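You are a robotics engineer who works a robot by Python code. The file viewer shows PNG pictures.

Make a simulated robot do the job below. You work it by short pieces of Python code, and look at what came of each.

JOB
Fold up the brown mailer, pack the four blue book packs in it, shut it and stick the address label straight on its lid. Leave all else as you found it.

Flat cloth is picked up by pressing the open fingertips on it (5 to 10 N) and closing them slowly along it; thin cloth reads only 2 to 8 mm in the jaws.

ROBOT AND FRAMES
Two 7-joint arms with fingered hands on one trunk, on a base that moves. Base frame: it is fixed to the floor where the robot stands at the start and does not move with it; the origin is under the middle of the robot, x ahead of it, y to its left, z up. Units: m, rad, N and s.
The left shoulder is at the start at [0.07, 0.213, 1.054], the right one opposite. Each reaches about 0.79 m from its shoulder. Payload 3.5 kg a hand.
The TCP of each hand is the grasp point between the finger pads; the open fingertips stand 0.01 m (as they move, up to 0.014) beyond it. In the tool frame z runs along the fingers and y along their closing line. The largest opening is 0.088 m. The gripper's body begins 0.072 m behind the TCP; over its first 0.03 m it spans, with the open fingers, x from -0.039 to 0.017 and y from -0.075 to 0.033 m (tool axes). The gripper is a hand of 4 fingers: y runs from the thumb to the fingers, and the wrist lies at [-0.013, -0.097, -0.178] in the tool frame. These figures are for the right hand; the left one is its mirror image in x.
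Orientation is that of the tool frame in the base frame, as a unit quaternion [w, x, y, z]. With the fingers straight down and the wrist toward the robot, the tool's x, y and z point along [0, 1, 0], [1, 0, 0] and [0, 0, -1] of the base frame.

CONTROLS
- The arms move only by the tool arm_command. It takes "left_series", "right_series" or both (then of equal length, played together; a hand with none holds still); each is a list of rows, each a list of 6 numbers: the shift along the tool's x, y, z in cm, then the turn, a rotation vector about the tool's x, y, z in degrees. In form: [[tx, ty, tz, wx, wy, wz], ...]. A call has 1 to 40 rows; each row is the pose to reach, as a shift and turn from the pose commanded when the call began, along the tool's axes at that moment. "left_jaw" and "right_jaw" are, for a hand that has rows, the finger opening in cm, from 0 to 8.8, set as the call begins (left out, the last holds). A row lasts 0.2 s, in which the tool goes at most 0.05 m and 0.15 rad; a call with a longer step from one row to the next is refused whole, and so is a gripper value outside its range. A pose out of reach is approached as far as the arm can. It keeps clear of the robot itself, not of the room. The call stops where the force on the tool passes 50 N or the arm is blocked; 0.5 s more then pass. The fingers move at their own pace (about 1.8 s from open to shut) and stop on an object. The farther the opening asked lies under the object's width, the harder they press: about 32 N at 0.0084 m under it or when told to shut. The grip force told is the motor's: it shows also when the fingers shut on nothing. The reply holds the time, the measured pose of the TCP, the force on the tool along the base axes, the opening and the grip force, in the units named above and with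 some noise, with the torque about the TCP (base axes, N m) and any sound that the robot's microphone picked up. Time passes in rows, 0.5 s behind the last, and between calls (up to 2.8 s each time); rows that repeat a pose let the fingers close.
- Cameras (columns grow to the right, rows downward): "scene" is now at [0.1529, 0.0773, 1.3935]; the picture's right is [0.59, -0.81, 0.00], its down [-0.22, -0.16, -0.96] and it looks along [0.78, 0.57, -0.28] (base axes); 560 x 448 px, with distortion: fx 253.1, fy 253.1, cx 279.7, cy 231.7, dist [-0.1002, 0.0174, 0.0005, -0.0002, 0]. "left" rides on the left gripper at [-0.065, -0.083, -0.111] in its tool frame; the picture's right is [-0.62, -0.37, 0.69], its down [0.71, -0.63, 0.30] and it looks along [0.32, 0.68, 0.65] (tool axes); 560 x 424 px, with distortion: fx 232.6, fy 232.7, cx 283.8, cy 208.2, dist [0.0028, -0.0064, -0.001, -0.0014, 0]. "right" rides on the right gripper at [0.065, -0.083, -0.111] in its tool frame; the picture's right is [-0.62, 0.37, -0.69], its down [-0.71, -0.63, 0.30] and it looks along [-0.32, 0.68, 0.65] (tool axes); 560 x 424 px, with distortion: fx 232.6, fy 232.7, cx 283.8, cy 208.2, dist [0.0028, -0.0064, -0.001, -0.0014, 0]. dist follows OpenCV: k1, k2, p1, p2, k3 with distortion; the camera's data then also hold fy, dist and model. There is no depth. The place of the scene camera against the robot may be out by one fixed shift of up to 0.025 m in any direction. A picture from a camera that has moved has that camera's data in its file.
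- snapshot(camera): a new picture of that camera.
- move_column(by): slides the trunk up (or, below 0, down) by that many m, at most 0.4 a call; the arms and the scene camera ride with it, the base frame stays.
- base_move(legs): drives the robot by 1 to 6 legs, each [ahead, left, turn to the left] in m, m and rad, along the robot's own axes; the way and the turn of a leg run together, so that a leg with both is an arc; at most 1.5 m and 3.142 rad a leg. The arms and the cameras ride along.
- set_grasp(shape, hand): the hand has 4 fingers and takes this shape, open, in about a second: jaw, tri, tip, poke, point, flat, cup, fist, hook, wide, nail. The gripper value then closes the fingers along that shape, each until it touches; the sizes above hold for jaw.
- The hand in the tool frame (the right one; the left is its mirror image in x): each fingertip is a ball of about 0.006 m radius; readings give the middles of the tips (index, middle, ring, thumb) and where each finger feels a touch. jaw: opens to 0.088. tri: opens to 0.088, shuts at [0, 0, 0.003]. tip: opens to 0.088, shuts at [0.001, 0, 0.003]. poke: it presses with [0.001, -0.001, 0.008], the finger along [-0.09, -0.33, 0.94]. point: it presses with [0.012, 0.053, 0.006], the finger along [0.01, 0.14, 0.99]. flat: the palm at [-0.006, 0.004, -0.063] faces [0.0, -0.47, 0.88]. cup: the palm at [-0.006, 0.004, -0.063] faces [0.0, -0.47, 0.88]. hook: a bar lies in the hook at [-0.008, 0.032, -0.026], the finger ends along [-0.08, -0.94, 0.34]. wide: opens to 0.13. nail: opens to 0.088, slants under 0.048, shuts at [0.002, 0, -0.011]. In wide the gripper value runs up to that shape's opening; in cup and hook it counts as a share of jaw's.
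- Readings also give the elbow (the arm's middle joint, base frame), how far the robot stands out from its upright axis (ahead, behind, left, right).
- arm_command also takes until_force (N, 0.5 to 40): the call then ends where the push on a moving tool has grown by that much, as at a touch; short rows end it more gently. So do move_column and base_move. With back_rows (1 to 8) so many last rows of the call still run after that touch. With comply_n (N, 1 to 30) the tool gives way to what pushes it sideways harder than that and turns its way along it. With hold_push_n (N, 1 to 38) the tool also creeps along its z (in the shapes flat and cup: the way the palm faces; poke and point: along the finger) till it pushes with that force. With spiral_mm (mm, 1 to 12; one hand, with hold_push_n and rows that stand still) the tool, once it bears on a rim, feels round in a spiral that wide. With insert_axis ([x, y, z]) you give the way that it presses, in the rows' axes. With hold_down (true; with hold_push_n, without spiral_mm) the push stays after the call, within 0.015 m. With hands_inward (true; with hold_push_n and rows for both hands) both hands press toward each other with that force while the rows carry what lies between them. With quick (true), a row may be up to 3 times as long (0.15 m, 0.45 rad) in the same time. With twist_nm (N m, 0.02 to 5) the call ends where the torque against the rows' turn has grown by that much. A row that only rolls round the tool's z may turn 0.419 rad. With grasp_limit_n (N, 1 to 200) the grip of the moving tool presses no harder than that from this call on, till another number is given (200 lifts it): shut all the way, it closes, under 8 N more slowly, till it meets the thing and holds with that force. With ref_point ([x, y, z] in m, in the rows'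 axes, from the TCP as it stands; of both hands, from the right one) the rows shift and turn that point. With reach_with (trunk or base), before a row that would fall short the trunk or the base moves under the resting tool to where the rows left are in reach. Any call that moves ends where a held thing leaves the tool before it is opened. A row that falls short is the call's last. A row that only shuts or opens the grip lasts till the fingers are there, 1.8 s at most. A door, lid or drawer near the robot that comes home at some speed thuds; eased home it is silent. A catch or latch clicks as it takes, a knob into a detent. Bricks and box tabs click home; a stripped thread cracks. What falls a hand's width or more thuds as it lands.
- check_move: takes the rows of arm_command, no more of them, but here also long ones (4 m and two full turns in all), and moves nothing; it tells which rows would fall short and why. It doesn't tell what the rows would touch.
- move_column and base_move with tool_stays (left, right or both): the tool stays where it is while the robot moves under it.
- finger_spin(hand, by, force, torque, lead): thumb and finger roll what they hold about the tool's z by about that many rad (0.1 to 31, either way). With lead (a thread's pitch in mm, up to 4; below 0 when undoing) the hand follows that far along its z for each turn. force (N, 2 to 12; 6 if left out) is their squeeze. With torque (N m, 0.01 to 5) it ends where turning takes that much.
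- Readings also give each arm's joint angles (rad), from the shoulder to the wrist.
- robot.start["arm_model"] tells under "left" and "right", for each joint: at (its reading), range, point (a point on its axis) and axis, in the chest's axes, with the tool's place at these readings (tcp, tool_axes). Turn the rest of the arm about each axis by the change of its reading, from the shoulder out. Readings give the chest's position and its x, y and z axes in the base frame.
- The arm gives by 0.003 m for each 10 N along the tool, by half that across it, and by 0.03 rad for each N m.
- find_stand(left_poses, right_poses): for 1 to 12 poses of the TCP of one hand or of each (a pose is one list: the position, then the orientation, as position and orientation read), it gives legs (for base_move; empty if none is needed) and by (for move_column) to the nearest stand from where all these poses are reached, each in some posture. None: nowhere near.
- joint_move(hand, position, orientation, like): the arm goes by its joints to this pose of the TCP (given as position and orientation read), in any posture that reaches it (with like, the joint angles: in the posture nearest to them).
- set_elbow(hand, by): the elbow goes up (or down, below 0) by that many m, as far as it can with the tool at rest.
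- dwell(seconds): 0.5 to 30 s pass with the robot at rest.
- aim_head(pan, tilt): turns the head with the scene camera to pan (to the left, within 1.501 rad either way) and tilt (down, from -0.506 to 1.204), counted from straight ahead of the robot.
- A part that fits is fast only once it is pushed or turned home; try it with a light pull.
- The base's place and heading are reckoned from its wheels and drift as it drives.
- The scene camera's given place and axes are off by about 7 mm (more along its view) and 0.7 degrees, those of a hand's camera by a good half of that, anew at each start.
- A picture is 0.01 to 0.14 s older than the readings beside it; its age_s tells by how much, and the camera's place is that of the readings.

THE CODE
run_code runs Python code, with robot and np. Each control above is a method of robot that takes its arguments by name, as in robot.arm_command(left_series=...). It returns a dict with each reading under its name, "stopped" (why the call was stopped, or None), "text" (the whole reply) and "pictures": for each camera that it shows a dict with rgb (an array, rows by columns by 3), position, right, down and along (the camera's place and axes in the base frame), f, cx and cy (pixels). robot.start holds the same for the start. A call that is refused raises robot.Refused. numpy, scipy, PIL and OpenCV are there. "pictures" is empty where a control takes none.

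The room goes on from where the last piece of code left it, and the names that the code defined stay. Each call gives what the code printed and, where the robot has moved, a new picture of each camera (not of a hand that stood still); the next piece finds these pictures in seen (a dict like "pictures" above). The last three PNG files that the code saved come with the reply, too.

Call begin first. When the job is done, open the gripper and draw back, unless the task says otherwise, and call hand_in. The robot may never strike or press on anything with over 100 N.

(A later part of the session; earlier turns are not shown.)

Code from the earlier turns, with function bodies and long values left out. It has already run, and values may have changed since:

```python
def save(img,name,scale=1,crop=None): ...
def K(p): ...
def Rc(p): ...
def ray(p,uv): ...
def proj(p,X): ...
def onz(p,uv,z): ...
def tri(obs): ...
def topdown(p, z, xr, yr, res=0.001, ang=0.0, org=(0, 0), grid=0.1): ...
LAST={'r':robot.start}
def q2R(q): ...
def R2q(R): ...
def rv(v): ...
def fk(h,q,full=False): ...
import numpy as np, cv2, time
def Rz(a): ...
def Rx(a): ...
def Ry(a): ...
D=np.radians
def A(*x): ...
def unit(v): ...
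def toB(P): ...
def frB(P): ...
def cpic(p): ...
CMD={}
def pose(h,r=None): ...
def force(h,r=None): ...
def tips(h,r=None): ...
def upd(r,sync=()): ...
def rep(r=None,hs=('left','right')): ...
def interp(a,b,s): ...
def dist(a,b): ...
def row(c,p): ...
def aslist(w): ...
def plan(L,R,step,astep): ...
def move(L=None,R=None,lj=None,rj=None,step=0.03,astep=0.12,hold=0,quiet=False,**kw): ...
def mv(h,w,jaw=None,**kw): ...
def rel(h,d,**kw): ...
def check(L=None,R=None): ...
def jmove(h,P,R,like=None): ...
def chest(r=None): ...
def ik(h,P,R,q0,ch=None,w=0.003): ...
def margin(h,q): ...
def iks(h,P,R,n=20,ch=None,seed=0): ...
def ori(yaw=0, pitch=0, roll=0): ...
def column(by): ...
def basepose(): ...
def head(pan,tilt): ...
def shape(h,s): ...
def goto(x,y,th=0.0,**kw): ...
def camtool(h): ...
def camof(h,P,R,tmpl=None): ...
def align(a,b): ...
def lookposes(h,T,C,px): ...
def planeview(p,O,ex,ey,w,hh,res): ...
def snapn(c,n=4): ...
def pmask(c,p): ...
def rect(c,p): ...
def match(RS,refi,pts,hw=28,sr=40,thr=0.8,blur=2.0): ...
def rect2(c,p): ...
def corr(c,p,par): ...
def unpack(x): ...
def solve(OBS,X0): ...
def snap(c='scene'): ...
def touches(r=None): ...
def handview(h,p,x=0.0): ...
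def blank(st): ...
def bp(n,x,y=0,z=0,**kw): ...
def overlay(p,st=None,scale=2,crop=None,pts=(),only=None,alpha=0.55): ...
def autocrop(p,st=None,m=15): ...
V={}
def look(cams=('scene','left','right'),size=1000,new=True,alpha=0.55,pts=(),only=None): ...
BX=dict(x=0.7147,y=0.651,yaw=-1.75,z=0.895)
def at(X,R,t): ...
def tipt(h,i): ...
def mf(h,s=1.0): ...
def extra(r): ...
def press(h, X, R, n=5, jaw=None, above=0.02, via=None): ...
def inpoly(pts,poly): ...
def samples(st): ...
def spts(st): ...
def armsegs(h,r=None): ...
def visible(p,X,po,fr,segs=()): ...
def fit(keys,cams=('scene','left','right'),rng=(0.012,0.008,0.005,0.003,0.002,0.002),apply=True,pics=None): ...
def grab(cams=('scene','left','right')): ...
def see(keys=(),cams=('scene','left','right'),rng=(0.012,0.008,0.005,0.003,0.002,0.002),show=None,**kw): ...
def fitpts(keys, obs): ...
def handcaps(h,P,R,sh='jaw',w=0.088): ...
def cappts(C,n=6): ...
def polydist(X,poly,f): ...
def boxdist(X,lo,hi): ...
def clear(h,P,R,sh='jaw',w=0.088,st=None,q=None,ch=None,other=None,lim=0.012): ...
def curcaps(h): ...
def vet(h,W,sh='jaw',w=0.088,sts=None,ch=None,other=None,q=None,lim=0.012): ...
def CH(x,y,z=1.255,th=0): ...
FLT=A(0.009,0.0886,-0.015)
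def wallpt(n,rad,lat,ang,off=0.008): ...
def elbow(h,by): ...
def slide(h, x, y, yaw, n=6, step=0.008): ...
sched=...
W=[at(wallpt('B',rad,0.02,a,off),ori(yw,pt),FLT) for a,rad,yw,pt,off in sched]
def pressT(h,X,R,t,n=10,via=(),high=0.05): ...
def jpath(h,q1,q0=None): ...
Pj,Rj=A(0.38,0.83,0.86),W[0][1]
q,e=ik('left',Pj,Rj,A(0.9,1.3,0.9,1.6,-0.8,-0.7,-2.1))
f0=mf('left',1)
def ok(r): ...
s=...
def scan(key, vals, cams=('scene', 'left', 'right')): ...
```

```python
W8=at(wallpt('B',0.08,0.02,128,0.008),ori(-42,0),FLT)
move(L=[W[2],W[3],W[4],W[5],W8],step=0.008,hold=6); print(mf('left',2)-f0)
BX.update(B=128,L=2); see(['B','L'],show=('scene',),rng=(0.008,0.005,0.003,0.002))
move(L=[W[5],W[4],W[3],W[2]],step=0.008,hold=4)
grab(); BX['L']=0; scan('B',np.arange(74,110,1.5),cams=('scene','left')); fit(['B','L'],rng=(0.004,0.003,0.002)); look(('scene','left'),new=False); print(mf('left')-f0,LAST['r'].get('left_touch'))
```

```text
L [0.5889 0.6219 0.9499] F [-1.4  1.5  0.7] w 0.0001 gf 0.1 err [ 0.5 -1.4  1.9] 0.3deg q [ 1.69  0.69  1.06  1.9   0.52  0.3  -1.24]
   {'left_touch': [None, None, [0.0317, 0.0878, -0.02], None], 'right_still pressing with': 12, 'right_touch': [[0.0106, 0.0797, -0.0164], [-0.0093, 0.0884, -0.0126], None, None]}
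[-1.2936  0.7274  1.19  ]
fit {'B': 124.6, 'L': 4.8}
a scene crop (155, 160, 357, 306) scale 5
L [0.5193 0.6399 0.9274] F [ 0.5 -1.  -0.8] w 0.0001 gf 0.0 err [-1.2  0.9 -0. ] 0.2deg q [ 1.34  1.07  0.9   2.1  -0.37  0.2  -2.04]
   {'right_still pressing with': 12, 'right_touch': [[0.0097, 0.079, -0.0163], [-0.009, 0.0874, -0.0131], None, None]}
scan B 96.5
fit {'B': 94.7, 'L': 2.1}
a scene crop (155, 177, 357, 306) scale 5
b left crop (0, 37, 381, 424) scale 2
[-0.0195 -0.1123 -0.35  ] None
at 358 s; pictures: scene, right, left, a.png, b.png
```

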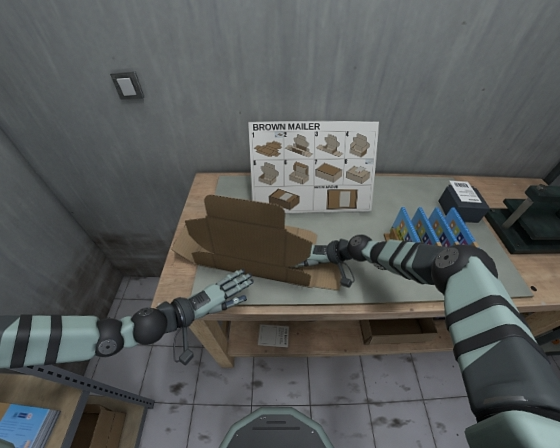

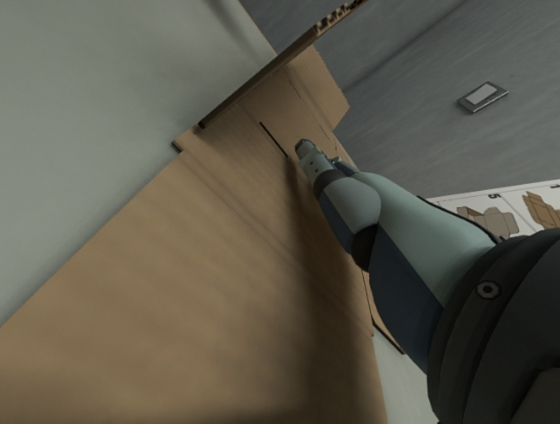

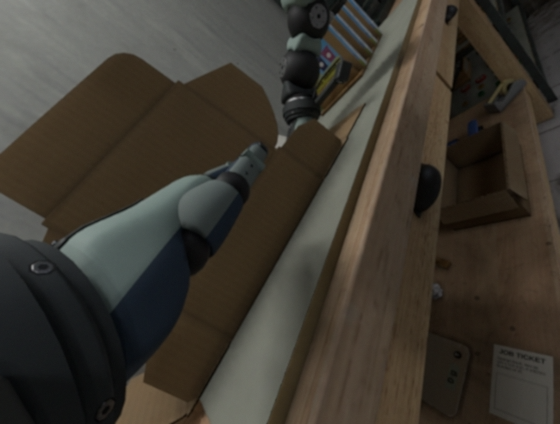

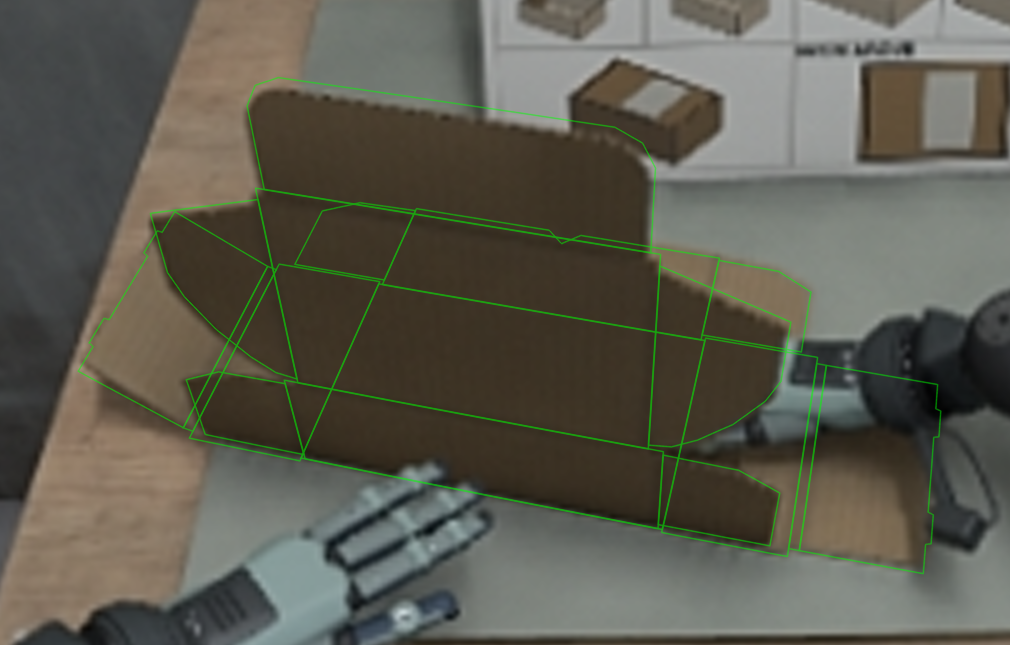

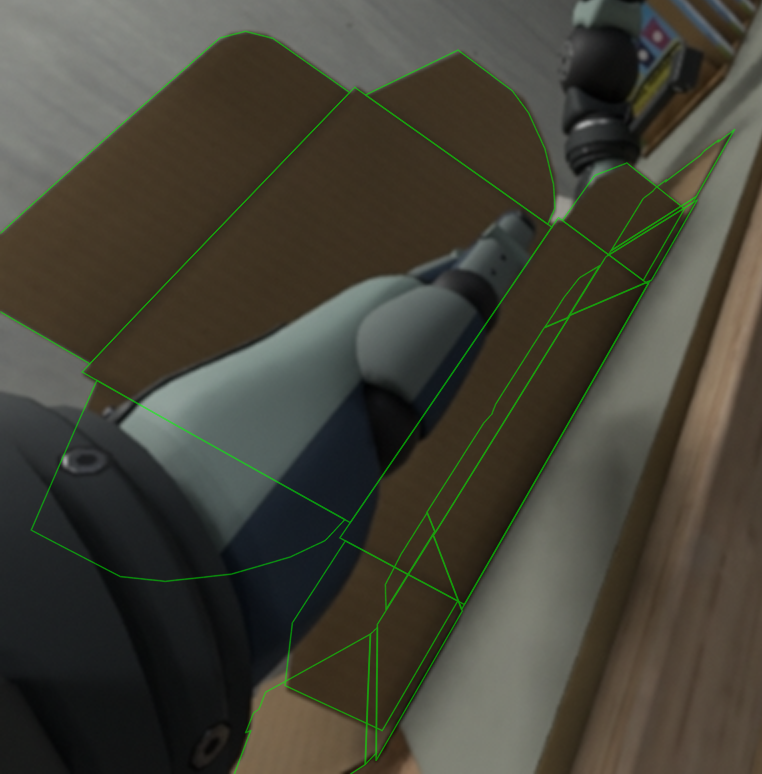

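```python
move(L=(A(0.47,0.70,1.03),ori(-35,20)),R=(CMD['right'][0]+A(-0.01,-0.09,0.05),CMD['right'][1]))
move(L=(A(0.50,0.74,1.15),ori(-25,15)),R=(A(0.60,0.27,1.12),ori(45,10)))
shape('left','jaw'); shape('right','jaw')
see(['x','y','yaw','B','L','T'],rng=(0.006,0.004,0.003,0.002),show=('scene','right'))
G=bp('T',0.046,-0.008); Rg=ori(BX['yaw'],-(BX['B']+BX['L']+BX.get('T',0)-90)); print(G)
def carry(P,R,x,y,yaw,dz=0):
    Q=Rz(D(yaw-BX['yaw'])); return (A(x,y,dz)+Q@(P-A(BX['x'],BX['y'],0)),Q@R)
Wc=[(G+A(0,0,0.06),Rg),(G,Rg),(G+A(0,0,0.085),Rg),carry(G,Rg,0.60,0.60,-25,0.085),carry(G,Rg,0.59,0.60,-90,0.085),carry(G,Rg,0.60,0.60,-90,0)]
vet('left',Wc,w=0.03,lim=0.0); check(L=Wc)
```

```text
OFF TARGET left (np.float64(0.019048152636647477), np.float64(0.04294390263443082))
L [0.4783 0.6925 1.0146] F [0.2 0.1 1.2] w 0.0001 gf 0.1 err [0. 0. 0.] 0.0deg q [ 1.68  1.46  0.92  2.52  0.07  0.49 -1.8 ]
R [0.662  0.3517 0.9029] F [-0.3  0.7  0.1] w 0.0 gf 0.0 err [-0.1 -1.6 -2.2] 2.1deg q [ 1.61  0.55  0.46  1.14 -0.49 -0.6  -1.49]
   {'left hand out of reach, approached as far as the arm can': 'row 5 (row 5: joint 4 at its end (1 is at the shoulder); short by 0.018 m and 0.035 rad)'}
OFF TARGET left (np.float64(0.14557205309679042), np.float64(0.237220609697458))
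OFF TARGET right (np.float64(0.2120164673941926), np.float64(0.4259905449846892))
L [0.4798 0.6925 1.0139] F [ 0.   0.5 -0.9] w 0.0001 gf 0.1 err [0. 0. 0.] 0.0deg q [ 1.68  1.46  0.92  2.52  0.07  0.49 -1.8 ]
R [0.6551 0.3427 0.9286] F [-1.3  0.3 -0.8] w 0.0 gf 0.0 err [0. 0. 0.] 0.0deg q [ 1.75  0.59  0.39  1.3  -0.45 -0.52 -1.48]
   {'left hand out of reach, approached as far as the arm can': 'row 1 (row 1: joint 4 at its end (1 is at the shoulder); short by 0.019 m and 0.035 rad)'}
fit {'x': 0.6881, 'y': 0.5811, 'yaw': -12.9, 'B': 93.6, 'L': 2.1, 'T': 8.5}
a scene crop (156, 176, 358, 307) scale 5
b right crop (98, 0, 526, 328) scale 2
[0.6514 0.5977 1.1458]
0 [0.651 0.598 1.206] ok [ 2.3  0.2  1.1  1.3  1.2 -0.4 -0.7] m0.26 {}
1 [0.651 0.598 1.146] ok [ 2.2  0.3  1.1  1.4  1.1 -0.3 -0.6] m0.34 {}
2 [0.651 0.598 1.231] ok [ 2.3  0.2  1.1  1.2  1.2 -0.5 -0.7] m0.23 {}
3 [0.568 0.624 1.231] ok [ 2.4  0.5  1.2  1.7  1.2 -0.4 -0.7] m0.25 {}
4 [0.598 0.639 1.231] ok [ 2.4  0.3  0.9  1.4  0.8 -1.  -1.8] m0.53 {}
5 [0.608 0.639 1.146] ok [ 2.3  0.4  0.9  1.5  0.7 -0.8 -1.8] m0.69 {}
every row is in reach
left fingertips at the last pose, as now bent (base frame): [[0.294, 0.792, 1.133], [0.307, 0.797, 1.132], [0.32, 0.803, 1.135], [0.258, 0.881, 1.158]]
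at 362 s; pictures: scene, right, left, a.png, b.png
```

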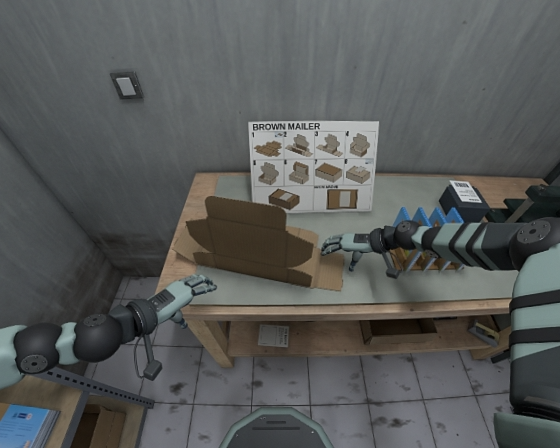

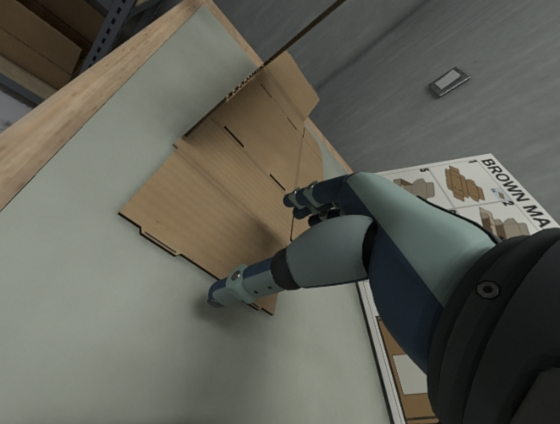

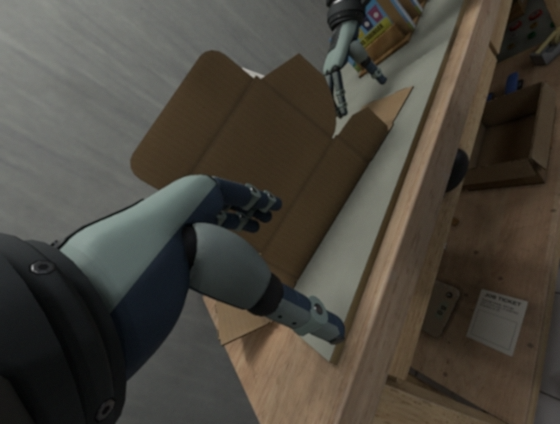

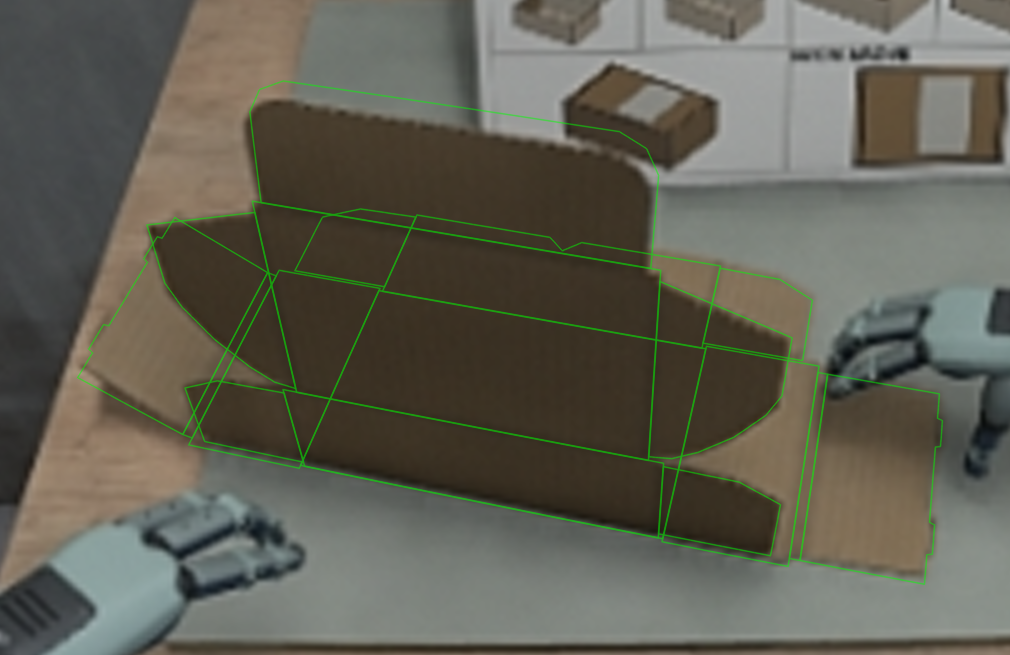

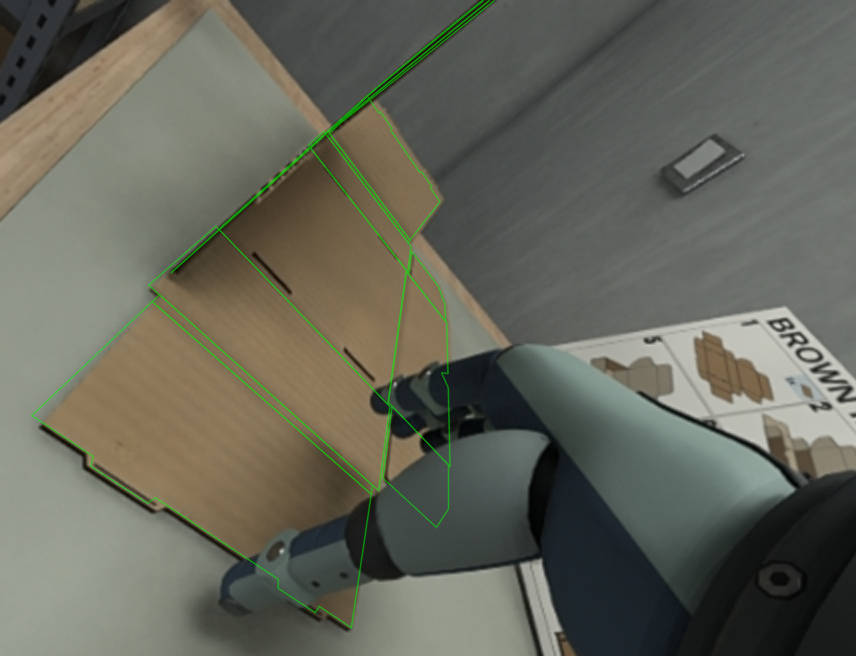

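```python
class Halt(Exception): pass
_move=move
def move(L=None,R=None,soft=False,**kw):
    r=_move(L=L,R=R,**kw)
    if not soft and (any('out of reach' in k for k in r) or (r['stopped'] and 'until_force' not in kw)):
        rep(r); raise Halt(str(r['stopped'])+str([v for k,v in r.items() if 'out of reach' in k]))
    return r
BX['T']=0
move(R=[(A(0.65,0.33,1.0),CMD['right'][1]),(A(0.62,0.27,1.15),ori(45,10))])
G=bp('T',0.046,-0.008); Rg=ori(BX['yaw'],-3)
Wl=[(A(0.52,0.78,1.06),ori(-45,10)),(A(0.56,0.78,1.23),ori(-35,0)),(G+A(0,0,0.07),Rg)]
vet('left',Wl,lim=0.03); check(L=Wl)
move(L=Wl); move(L=CMD['left'],lj=4,hold=5)
see(['x','y','yaw','B','L'],rng=(0.006,0.004,0.003,0.002),pts=[G])
```

```text
R [0.6188 0.2701 1.1528] F [ 0.3 -0.7  0.1] w 0.0857 gf 0.1 err [-1.2  0.1  2.8] 0.4deg q [ 2.7   0.77  0.1   1.85 -0.02 -0.41 -1.2 ]
0 [0.52 0.78 1.06] ok [ 2.   1.5  1.1  2.2  0.7 -0.1 -1.6] m0.30 {}
1 [0.56 0.78 1.23] ok [ 2.4  1.1  1.3  1.9  1.2 -0.3 -1.2] m0.23 {}
2 [0.645 0.599 1.217] ok [ 2.2  0.4  1.3  1.6  1.2 -0.1 -0.6] m0.23 {}
every row is in reach
left fingertips at the last pose, as now bent (base frame): [[0.378, 0.821, 1.213], [0.376, 0.835, 1.212], [0.373, 0.849, 1.215], [0.281, 0.805, 1.22]]
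L [0.6445 0.5972 1.2181] F [ 0.1 -0.4  0.5] w 0.0867 gf 0.1 err [-0.3 -2.   1.1] 0.2deg q [ 2.25  0.38  1.29  1.58  1.2  -0.13 -0.54]
L [0.6438 0.5985 1.2178] F [-0.2  0.2  0. ] w 0.0395 gf 0.1 err [-1.1 -0.7  0.8] 0.2deg q [ 2.25  0.38  1.29  1.59  1.2  -0.13 -0.54]
fit {'x': 0.6906, 'y': 0.5804, 'yaw': -12.9, 'B': 92.9, 'L': 1.8}
a scene crop (156, 180, 358, 307) scale 5
b left crop (262, 104, 560, 383) scale 3
c right crop (54, 0, 240, 285) scale 3
at 372 s; pictures: scene, right, left, a.png, b.png, c.png
```

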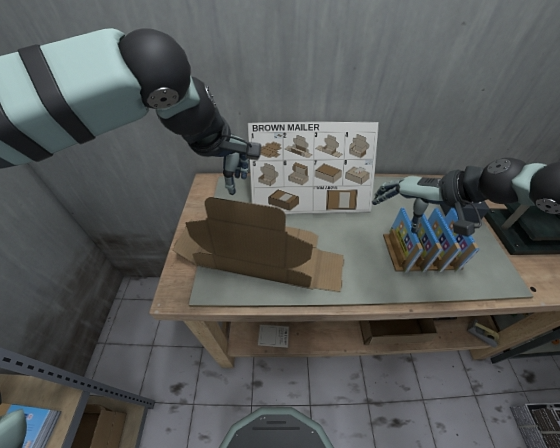

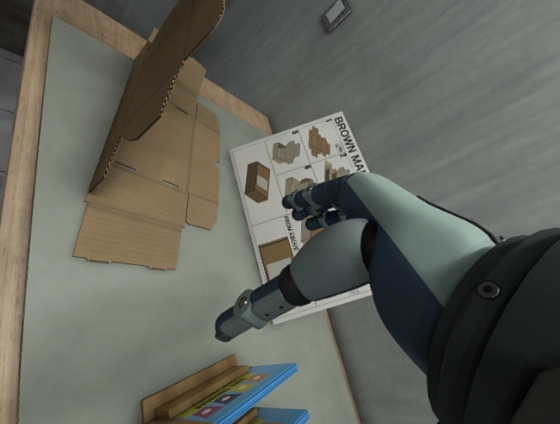

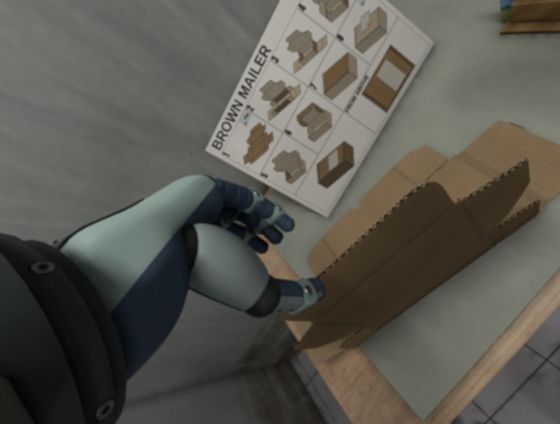

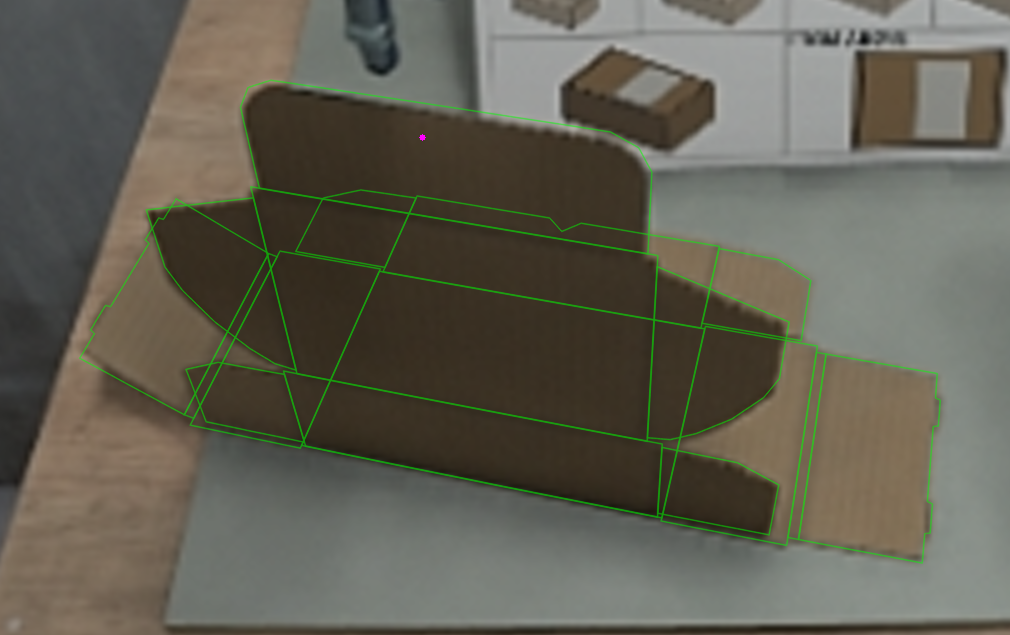

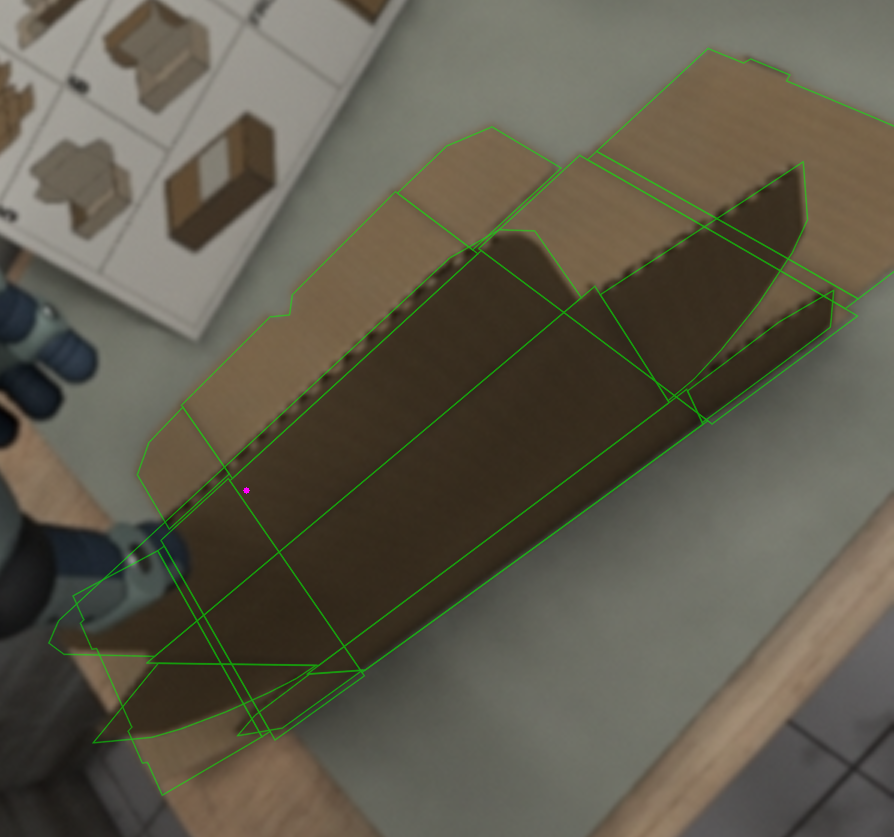

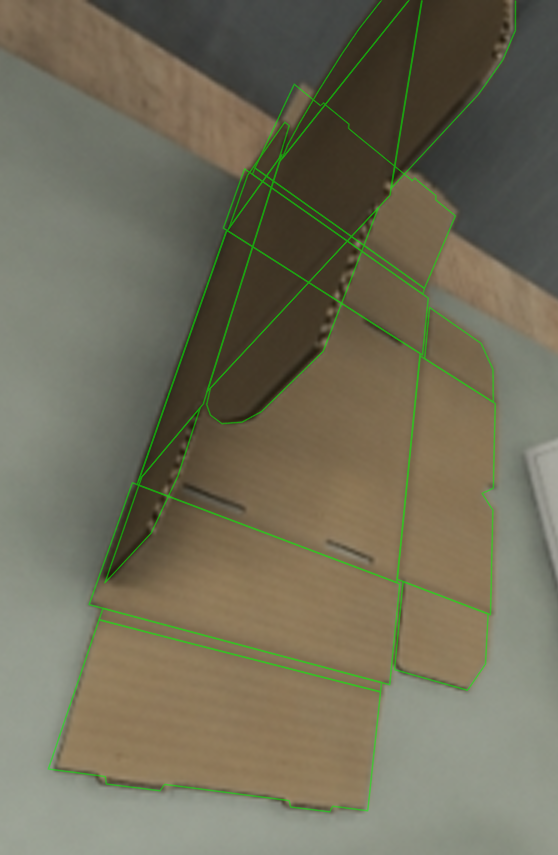

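```python
G=bp('T',0.04,0.0); Rg=ori(BX['yaw'],-3)
move(L=(G,Rg),step=0.01,hold=2)
r=move(L=(G,Rg),lj=0,hold=10,grasp_limit_n=10); print(r['left_fingertips'])
move(L=(G+A(-0.01,0,0.07),Rg),step=0.008,hold=4); print(mf('left'))
save(snap('right')['rgb'],'a.png',2)
```

```text
L [0.6406 0.5914 1.1436] F [-0.4 -0.3 -0.5] w 0.0395 gf 0.0 err [-1.1 -0.2  2.3] 0.3deg q [ 2.11  0.4   1.25  1.71  1.12  0.05 -0.46]
L [0.6411 0.5913 1.1433] F [-0.6  0.2 -0.3] w 0.0 gf 10.0 err [-0.6 -0.3  2. ] 0.2deg q [ 2.11  0.4   1.25  1.71  1.12  0.05 -0.46]
   {'left_touch': [[-0.0061, -0.0021, 0.0021], [0.0085, -0.0004, 0.0019], [0.0231, -0.0004, 0.001], [0.0, -0.0037, 0.0033]]}
[[-0.0054, 0.0016, 0.003], [0.0087, 0.004, 0.0021], [0.0226, 0.0025, 0.0006], [0.0004, -0.008, 0.0022]]
L [0.6316 0.5915 1.213 ] F [-1.2  1.  -1.6] w 0.0 gf 9.9 err [-0.1 -0.   1.7] 0.2deg q [ 2.26  0.38  1.29  1.66  1.2  -0.11 -0.48]
   {'left_touch': [[-0.0056, 0.0005, 0.0031], [0.0094, 0.0001, 0.0005], [0.0235, -0.0026, -0.0001], [0.0001, -0.0036, 0.0033]]}
[-0.0374  0.0617 -0.64  ]
at 381 s; pictures: scene, left, a.png
```

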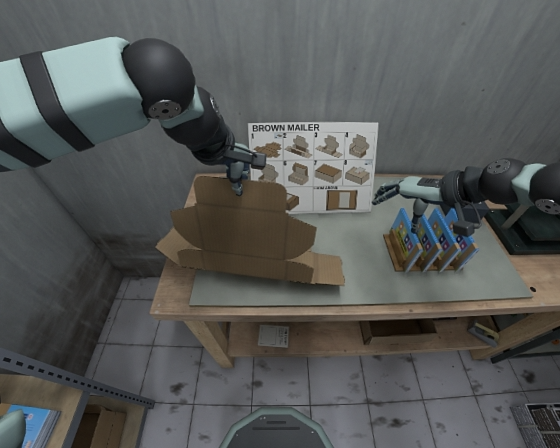

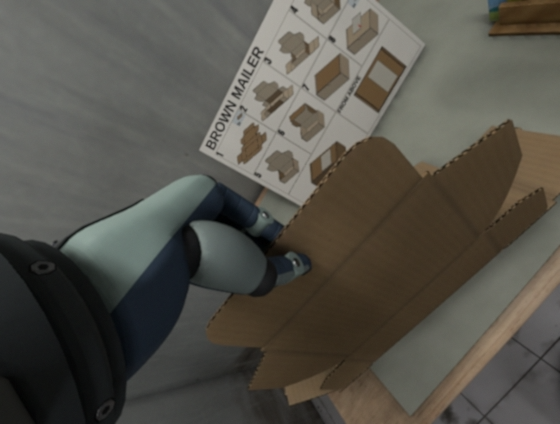

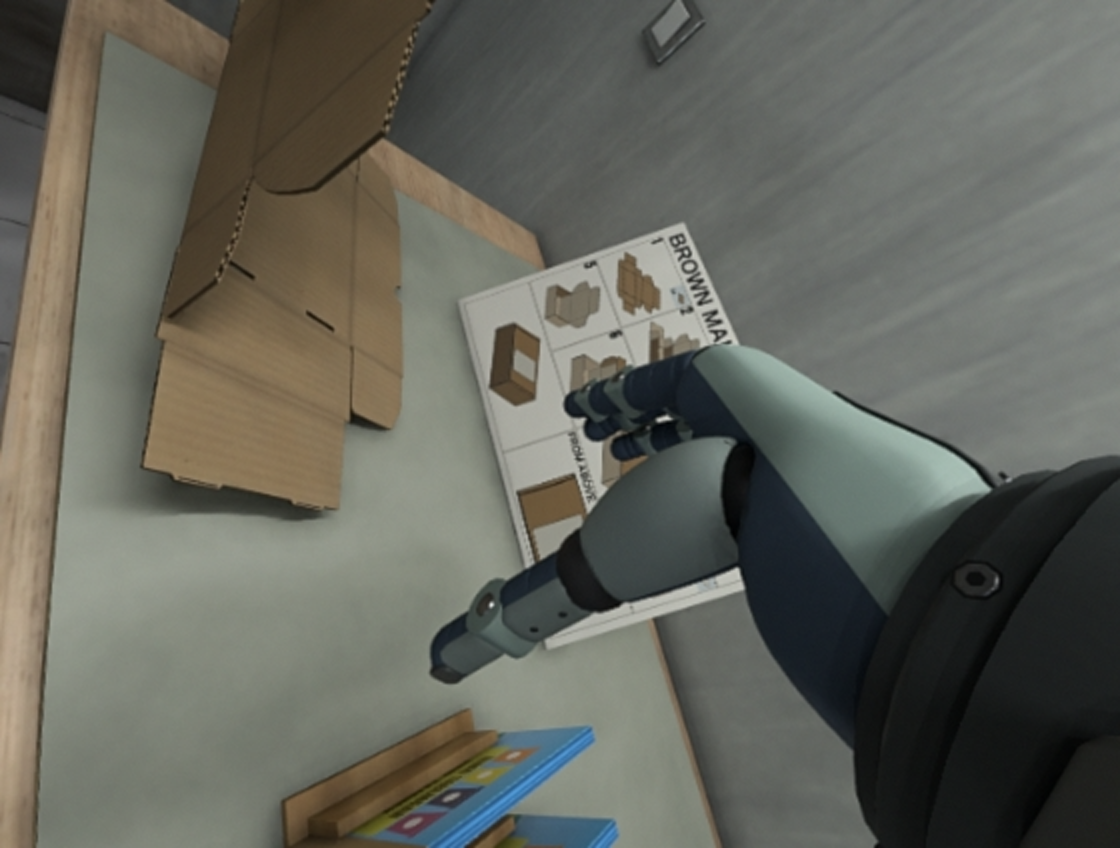

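```python
b0=dict(BX)
Wc=[(G+A(-0.015,0,0.1),Rg),carry(G,Rg,0.62,0.59,-25,0.1),carry(G,Rg,0.595,0.58,-55,0.1),carry(G,Rg,0.595,0.56,-90,0.1)]
check(L=Wc)
move(L=Wc,step=0.01,astep=0.05,hold=5)
move(L=carry(G,Rg,0.60,0.56,-90,0.002),step=0.008,hold=3); print(mf('left'))
BX.update(x=0.60,y=0.56,yaw=-90)
see(['x','y','yaw','B','L'],rng=(0.02,0.012,0.008,0.005,0.003,0.002),show=('scene','right'))
```

```text
every row is in reach
left fingertips at the last pose, as now bent (base frame): [[0.276, 0.8, 1.238], [0.289, 0.806, 1.24], [0.302, 0.813, 1.242], [0.276, 0.812, 1.241]]
L [0.5941 0.6109 1.242 ] F [ 0.2  0.6 -0.5] w 0.0 gf 9.6 err [-0.9  0.6  0.7] 0.4deg q [ 2.3   0.48  1.13  1.43  0.89 -0.94 -1.81]
   {'left_touch': [[-0.0036, 0.0002, 0.0035], [0.0076, -0.0019, 0.0011], [0.0222, -0.0032, -0.0007], [0.0012, -0.0047, 0.0024]]}
L [0.5998 0.6097 1.1441] F [-0.1  0.8 -0.8] w 0.0 gf 10.1 err [-0.2 -0.6  0.8] 0.3deg q [ 2.1   0.54  1.13  1.55  0.79 -0.72 -1.83]
   {'left_touch': [[-0.0044, -0.0014, 0.0029], [0.0087, -0.0022, 0.0011], [0.0235, -0.0026, 0.0012], [-0.0003, -0.0037, 0.0029]]}
[ 0.1672  0.2861 -0.52  ]
fit {'x': 0.6061, 'y': 0.5607, 'yaw': -86.8, 'B': 93.9, 'L': -1.1}
a scene crop (211, 173, 333, 397) scale 4
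b right crop (0, 0, 260, 223) scale 4
at 394 s; pictures: scene, left, a.png, b.png
```

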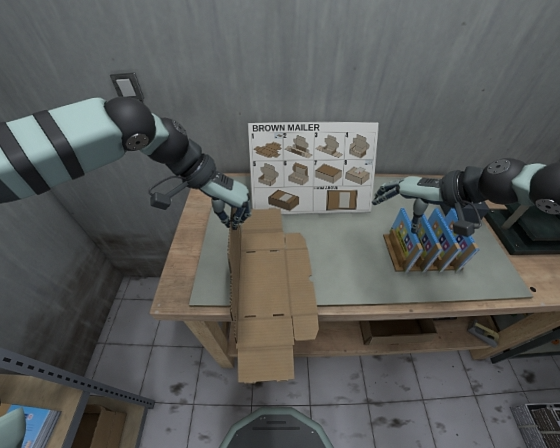

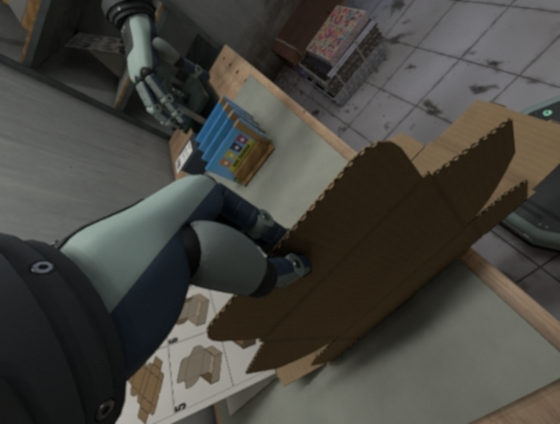

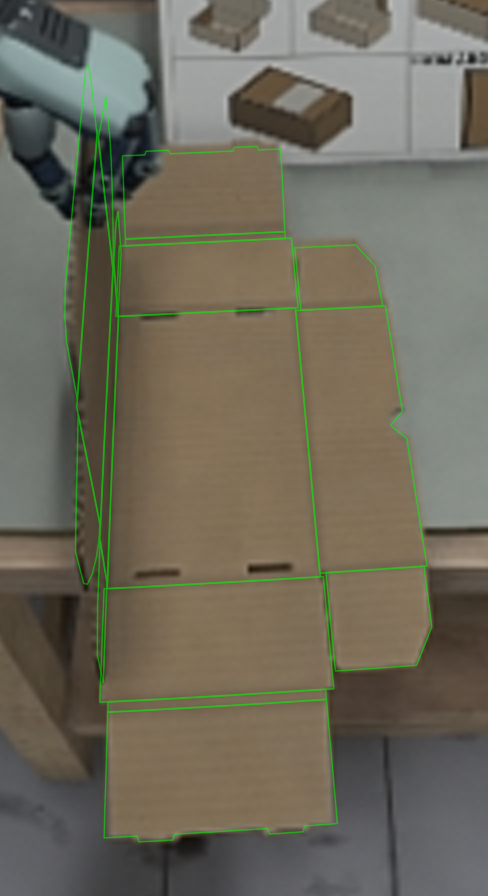

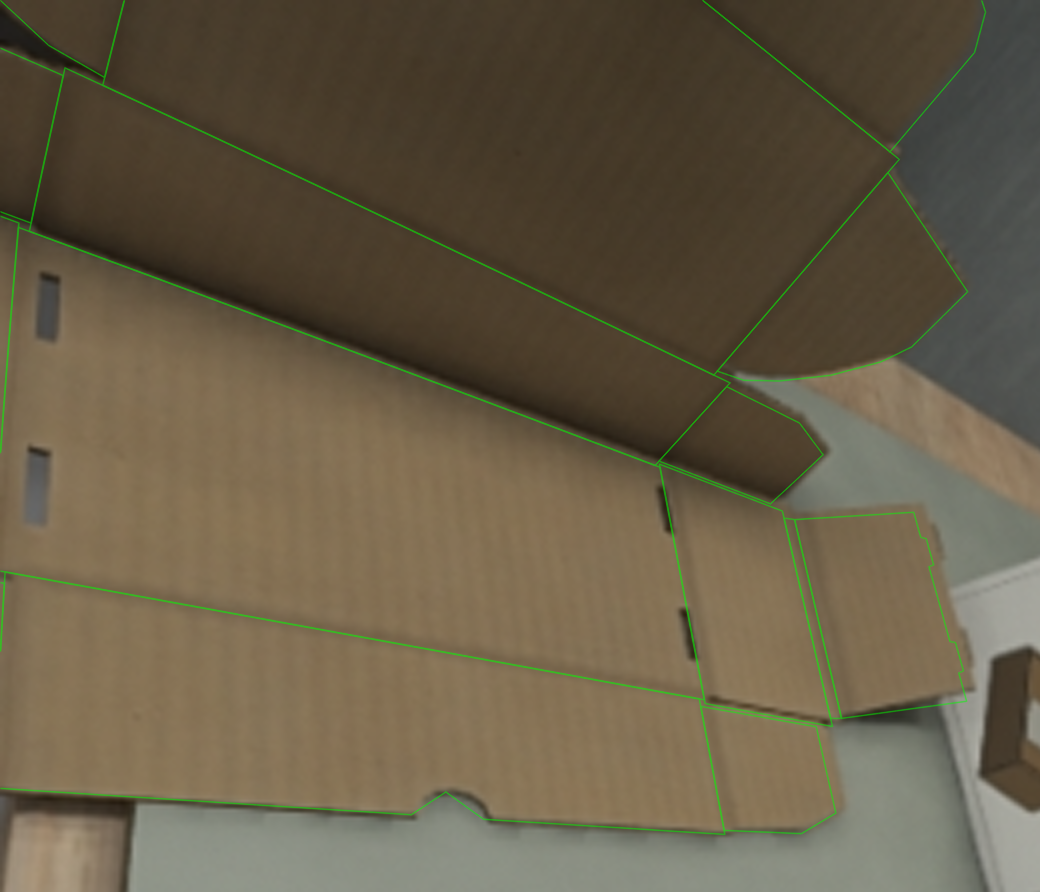

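```python
rel('left',A(0,0,-0.004),step=0.004,hold=2); move(L=CMD['left'],lj=5,hold=6)
move(L=[(CMD['left'][0]+A(0,0,0.07),CMD['left'][1]),(A(0.62,0.80,1.20),ori(-35,10))])
goto(0.125,0.585,0)
see(['x','y','yaw','B','L'],rng=(0.008,0.005,0.003,0.002),show=('scene',))
G=bp('T',0.04,0.0); Rg=ori(BX['yaw']+180,(BX['B']+BX['L']-90))
Wc=[(G+A(0,-0.15,0.075),ori(70,5)),(G+A(0,0,0.07),Rg),(G,Rg),(G+A(-0.005,0,0.1),Rg),carry(G,Rg,0.595,0.60,-120,0.1),carry(G,Rg,0.60,0.64,-150,0.1),carry(G,Rg,0.612,0.655,-180,0.1),carry(G,Rg,0.612,0.655,-180,0)]
vet('right',Wc,w=0.03,lim=0.0,other=curcaps('left')); check(R=Wc)
```

```text
L [0.599  0.6098 1.1415] F [ 0.2 -0.5  2.8] w 0.0 gf 10.0 err [-1.  -0.5  2.2] 0.2deg q [ 2.1   0.54  1.13  1.56  0.78 -0.71 -1.83]
   {'left_touch': [[-0.0057, -0.0015, 0.003], [0.0089, -0.0027, 0.0008], [0.0226, -0.0032, 0.0003], [-0.0005, -0.0053, 0.0025]]}
L [0.5994 0.61   1.142 ] F [-0.4  0.1 -0.2] w 0.0489 gf 0.0 err [-0.6 -0.2  2.7] 0.4deg q [ 2.1   0.54  1.13  1.55  0.78 -0.71 -1.83]
L [0.6195 0.8016 1.2   ] F [ 0.8  0.7 -0.5] w 0.0489 gf 0.0 err [-0.5  1.6  0. ] 0.2deg q [ 2.32  1.18  1.13  1.83  0.9  -0.25 -1.36]
L [0.6489 0.8585 1.1985] F [0.9 0.  0.4] w 0.0489 gf 0.1 err [0. 0. 0.] 0.0deg q [ 2.32  1.18  1.13  1.83  0.9  -0.25 -1.36]
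R [0.648  0.3281 1.1514] F [0.7 0.2 0. ] w 0.0857 gf 0.1 err [0. 0. 0.] 0.0deg q [ 2.7   0.77  0.1   1.86 -0.02 -0.41 -1.2 ]
base [0.123  0.5801 0.0009] [0.588, 0.265, 0.55, 0.486]
fit {'x': 0.6038, 'y': 0.5573, 'yaw': -86.5, 'B': 93.9, 'L': -1.7}
a scene crop (243, 182, 359, 413) scale 4
0 [0.6   0.464 1.217] ok [ 2.7  0.5  0.4  1.9 -0.1 -0.7 -1.1] m0.25 {}
1 [0.6   0.614 1.212] ok [ 2.4  0.2  0.6  1.5 -0.2 -0.8 -1.1] m0.52 {}
2 [0.6   0.614 1.142] ok [ 2.3  0.2  0.6  1.6 -0.2 -0.7 -1.2] m0.55 {}
3 [0.595 0.614 1.242] ok [ 2.5  0.2  0.7  1.5 -0.2 -0.9 -1.1] m0.48 {}
4 [0.623 0.649 1.242] ok [ 2.6  0.1  0.7  1.6  0.1 -0.5 -0.6] m0.40 {}
5 [0.649 0.668 1.242] ok [ 2.6 -0.1  0.8  1.5  0.4 -0.4 -0.2] m0.30 {}
6 [0.669 0.655 1.242] ok [ 2.6 -0.3  0.8  1.4  0.7 -0.5  0.2] m0.10 {}
7 [0.669 0.655 1.142] ok [ 2.5 -0.3  0.7  1.5  0.7 -0.2  0.3] m0.07 {}
every row is in reach
right fingertips at the last pose, as now bent (base frame): [[0.37, 0.899, 1.142], [0.377, 0.887, 1.141], [0.384, 0.875, 1.144], [0.282, 0.852, 1.139]]
at 403 s; pictures: scene, right, left, a.png
```

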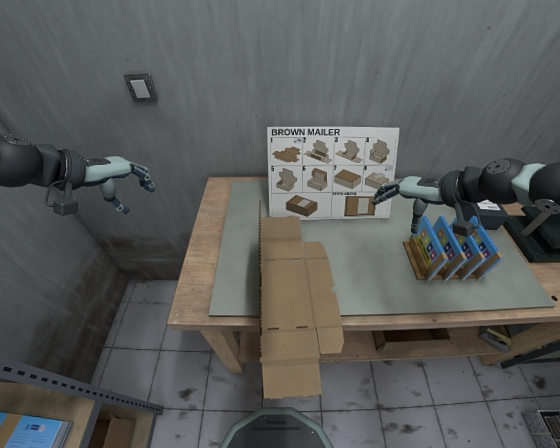

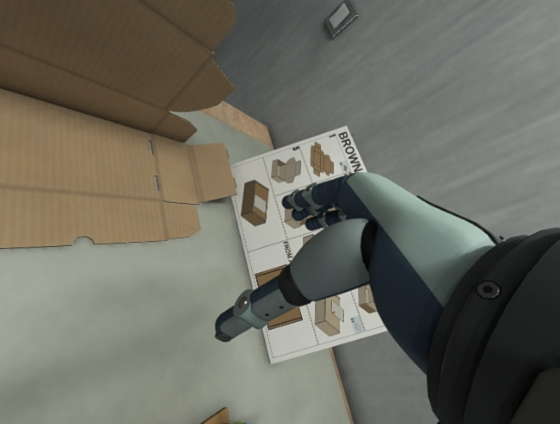

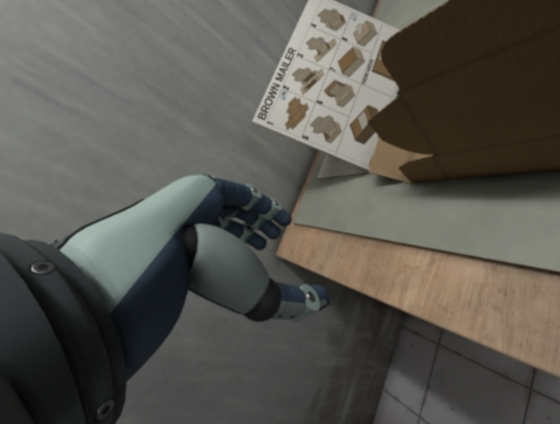

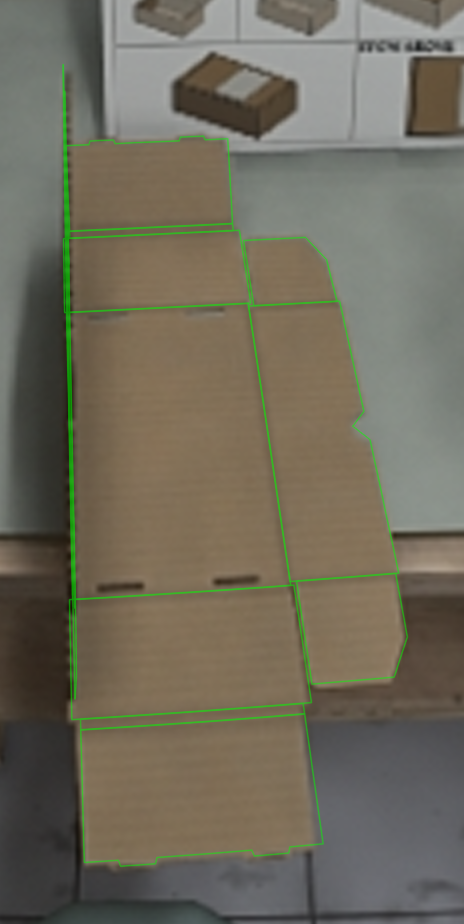

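```python
move(L=(A(0.70,0.95,1.2),ori(-25,12)))
move(R=Wc[:2],rj=4.0,hold=2)
move(R=Wc[2],step=0.01,hold=2)
r=move(R=Wc[2],rj=0,hold=10,grasp_limit_n=10)
assert r.get('right_touch') and r['right_touch'][3]
move(R=Wc[3:7],step=0.01,astep=0.05,hold=5)
move(R=(Wc[7][0]+A(0,0,-0.001),Wc[7][1]),step=0.008,hold=3); print(mf('right'))
BX.update(x=0.612,y=0.655,yaw=-180)
see(['x','y','yaw','B','L'],rng=(0.02,0.012,0.008,0.005,0.003,0.002),show=('scene','left'))
```

```text
L [0.6962 0.9469 1.2016] F [-1.1  0.1  0.4] w 0.0489 gf 0.0 err [-3.8 -3.1  1.6] 0.2deg q [ 2.3   1.16  1.06  1.52  0.87 -0.3  -1.48]
R [0.5997 0.6099 1.211 ] F [ 0.7 -0.3  0. ] w 0.039 gf 0.0 err [-0.6 -4.2 -0.7] 0.2deg q [ 2.45  0.19  0.62  1.56 -0.21 -0.82 -1.11]
R [0.5988 0.611  1.1421] F [-0.4 -0.3 -0.1] w 0.039 gf 0.0 err [-1.4 -3.1  0.4] 0.2deg q [ 2.35  0.17  0.58  1.63 -0.2  -0.67 -1.21]
R [0.5989 0.6109 1.142 ] F [-0.8 -0.2 -0.1] w 0.0 gf 10.2 err [-1.4 -3.2  0.3] 0.3deg q [ 2.35  0.17  0.58  1.63 -0.2  -0.67 -1.21]
   {'right_touch': [[0.007, -0.0005, 0.0032], [-0.0078, -0.002, 0.0028], [-0.023, -0.0026, 0.0006], [0.0001, -0.0045, 0.002]]}
R [0.6682 0.6521 1.2414] F [-0.2 -0.5 -0.9] w 0.0 gf 10.2 err [-0.7 -2.9 -0.3] 0.2deg q [ 2.63 -0.28  0.75  1.41  0.69 -0.48  0.19]
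   {'right_touch': [[0.0051, -0.0005, 0.0042], [-0.0088, -0.0024, 0.0036], [-0.0216, -0.0032, 0.0], [0.0018, -0.0051, 0.002]]}
R [0.6677 0.6534 1.1416] F [0.5 0.5 2.1] w 0.0 gf 9.8 err [-1.2 -1.6  0.9] 0.2deg q [ 2.4  -0.26  0.82  1.51  0.78 -0.18  0.22]
   {'right_touch': [[0.0045, -0.0001, 0.004], [-0.0108, -0.0024, 0.0025], [-0.022, -0.0037, 0.0001], [-0.0003, -0.0042, 0.0013]]}
[0.1925 0.6939 1.26  ]
fit {'x': 0.6058, 'y': 0.657, 'yaw': -185.1, 'B': 92.3, 'L': -0.0}
a scene crop (137, 186, 355, 359) scale 4
b left crop (457, 0, 560, 401) scale 2
at 430 s; pictures: scene, right, left, a.png, b.png
```

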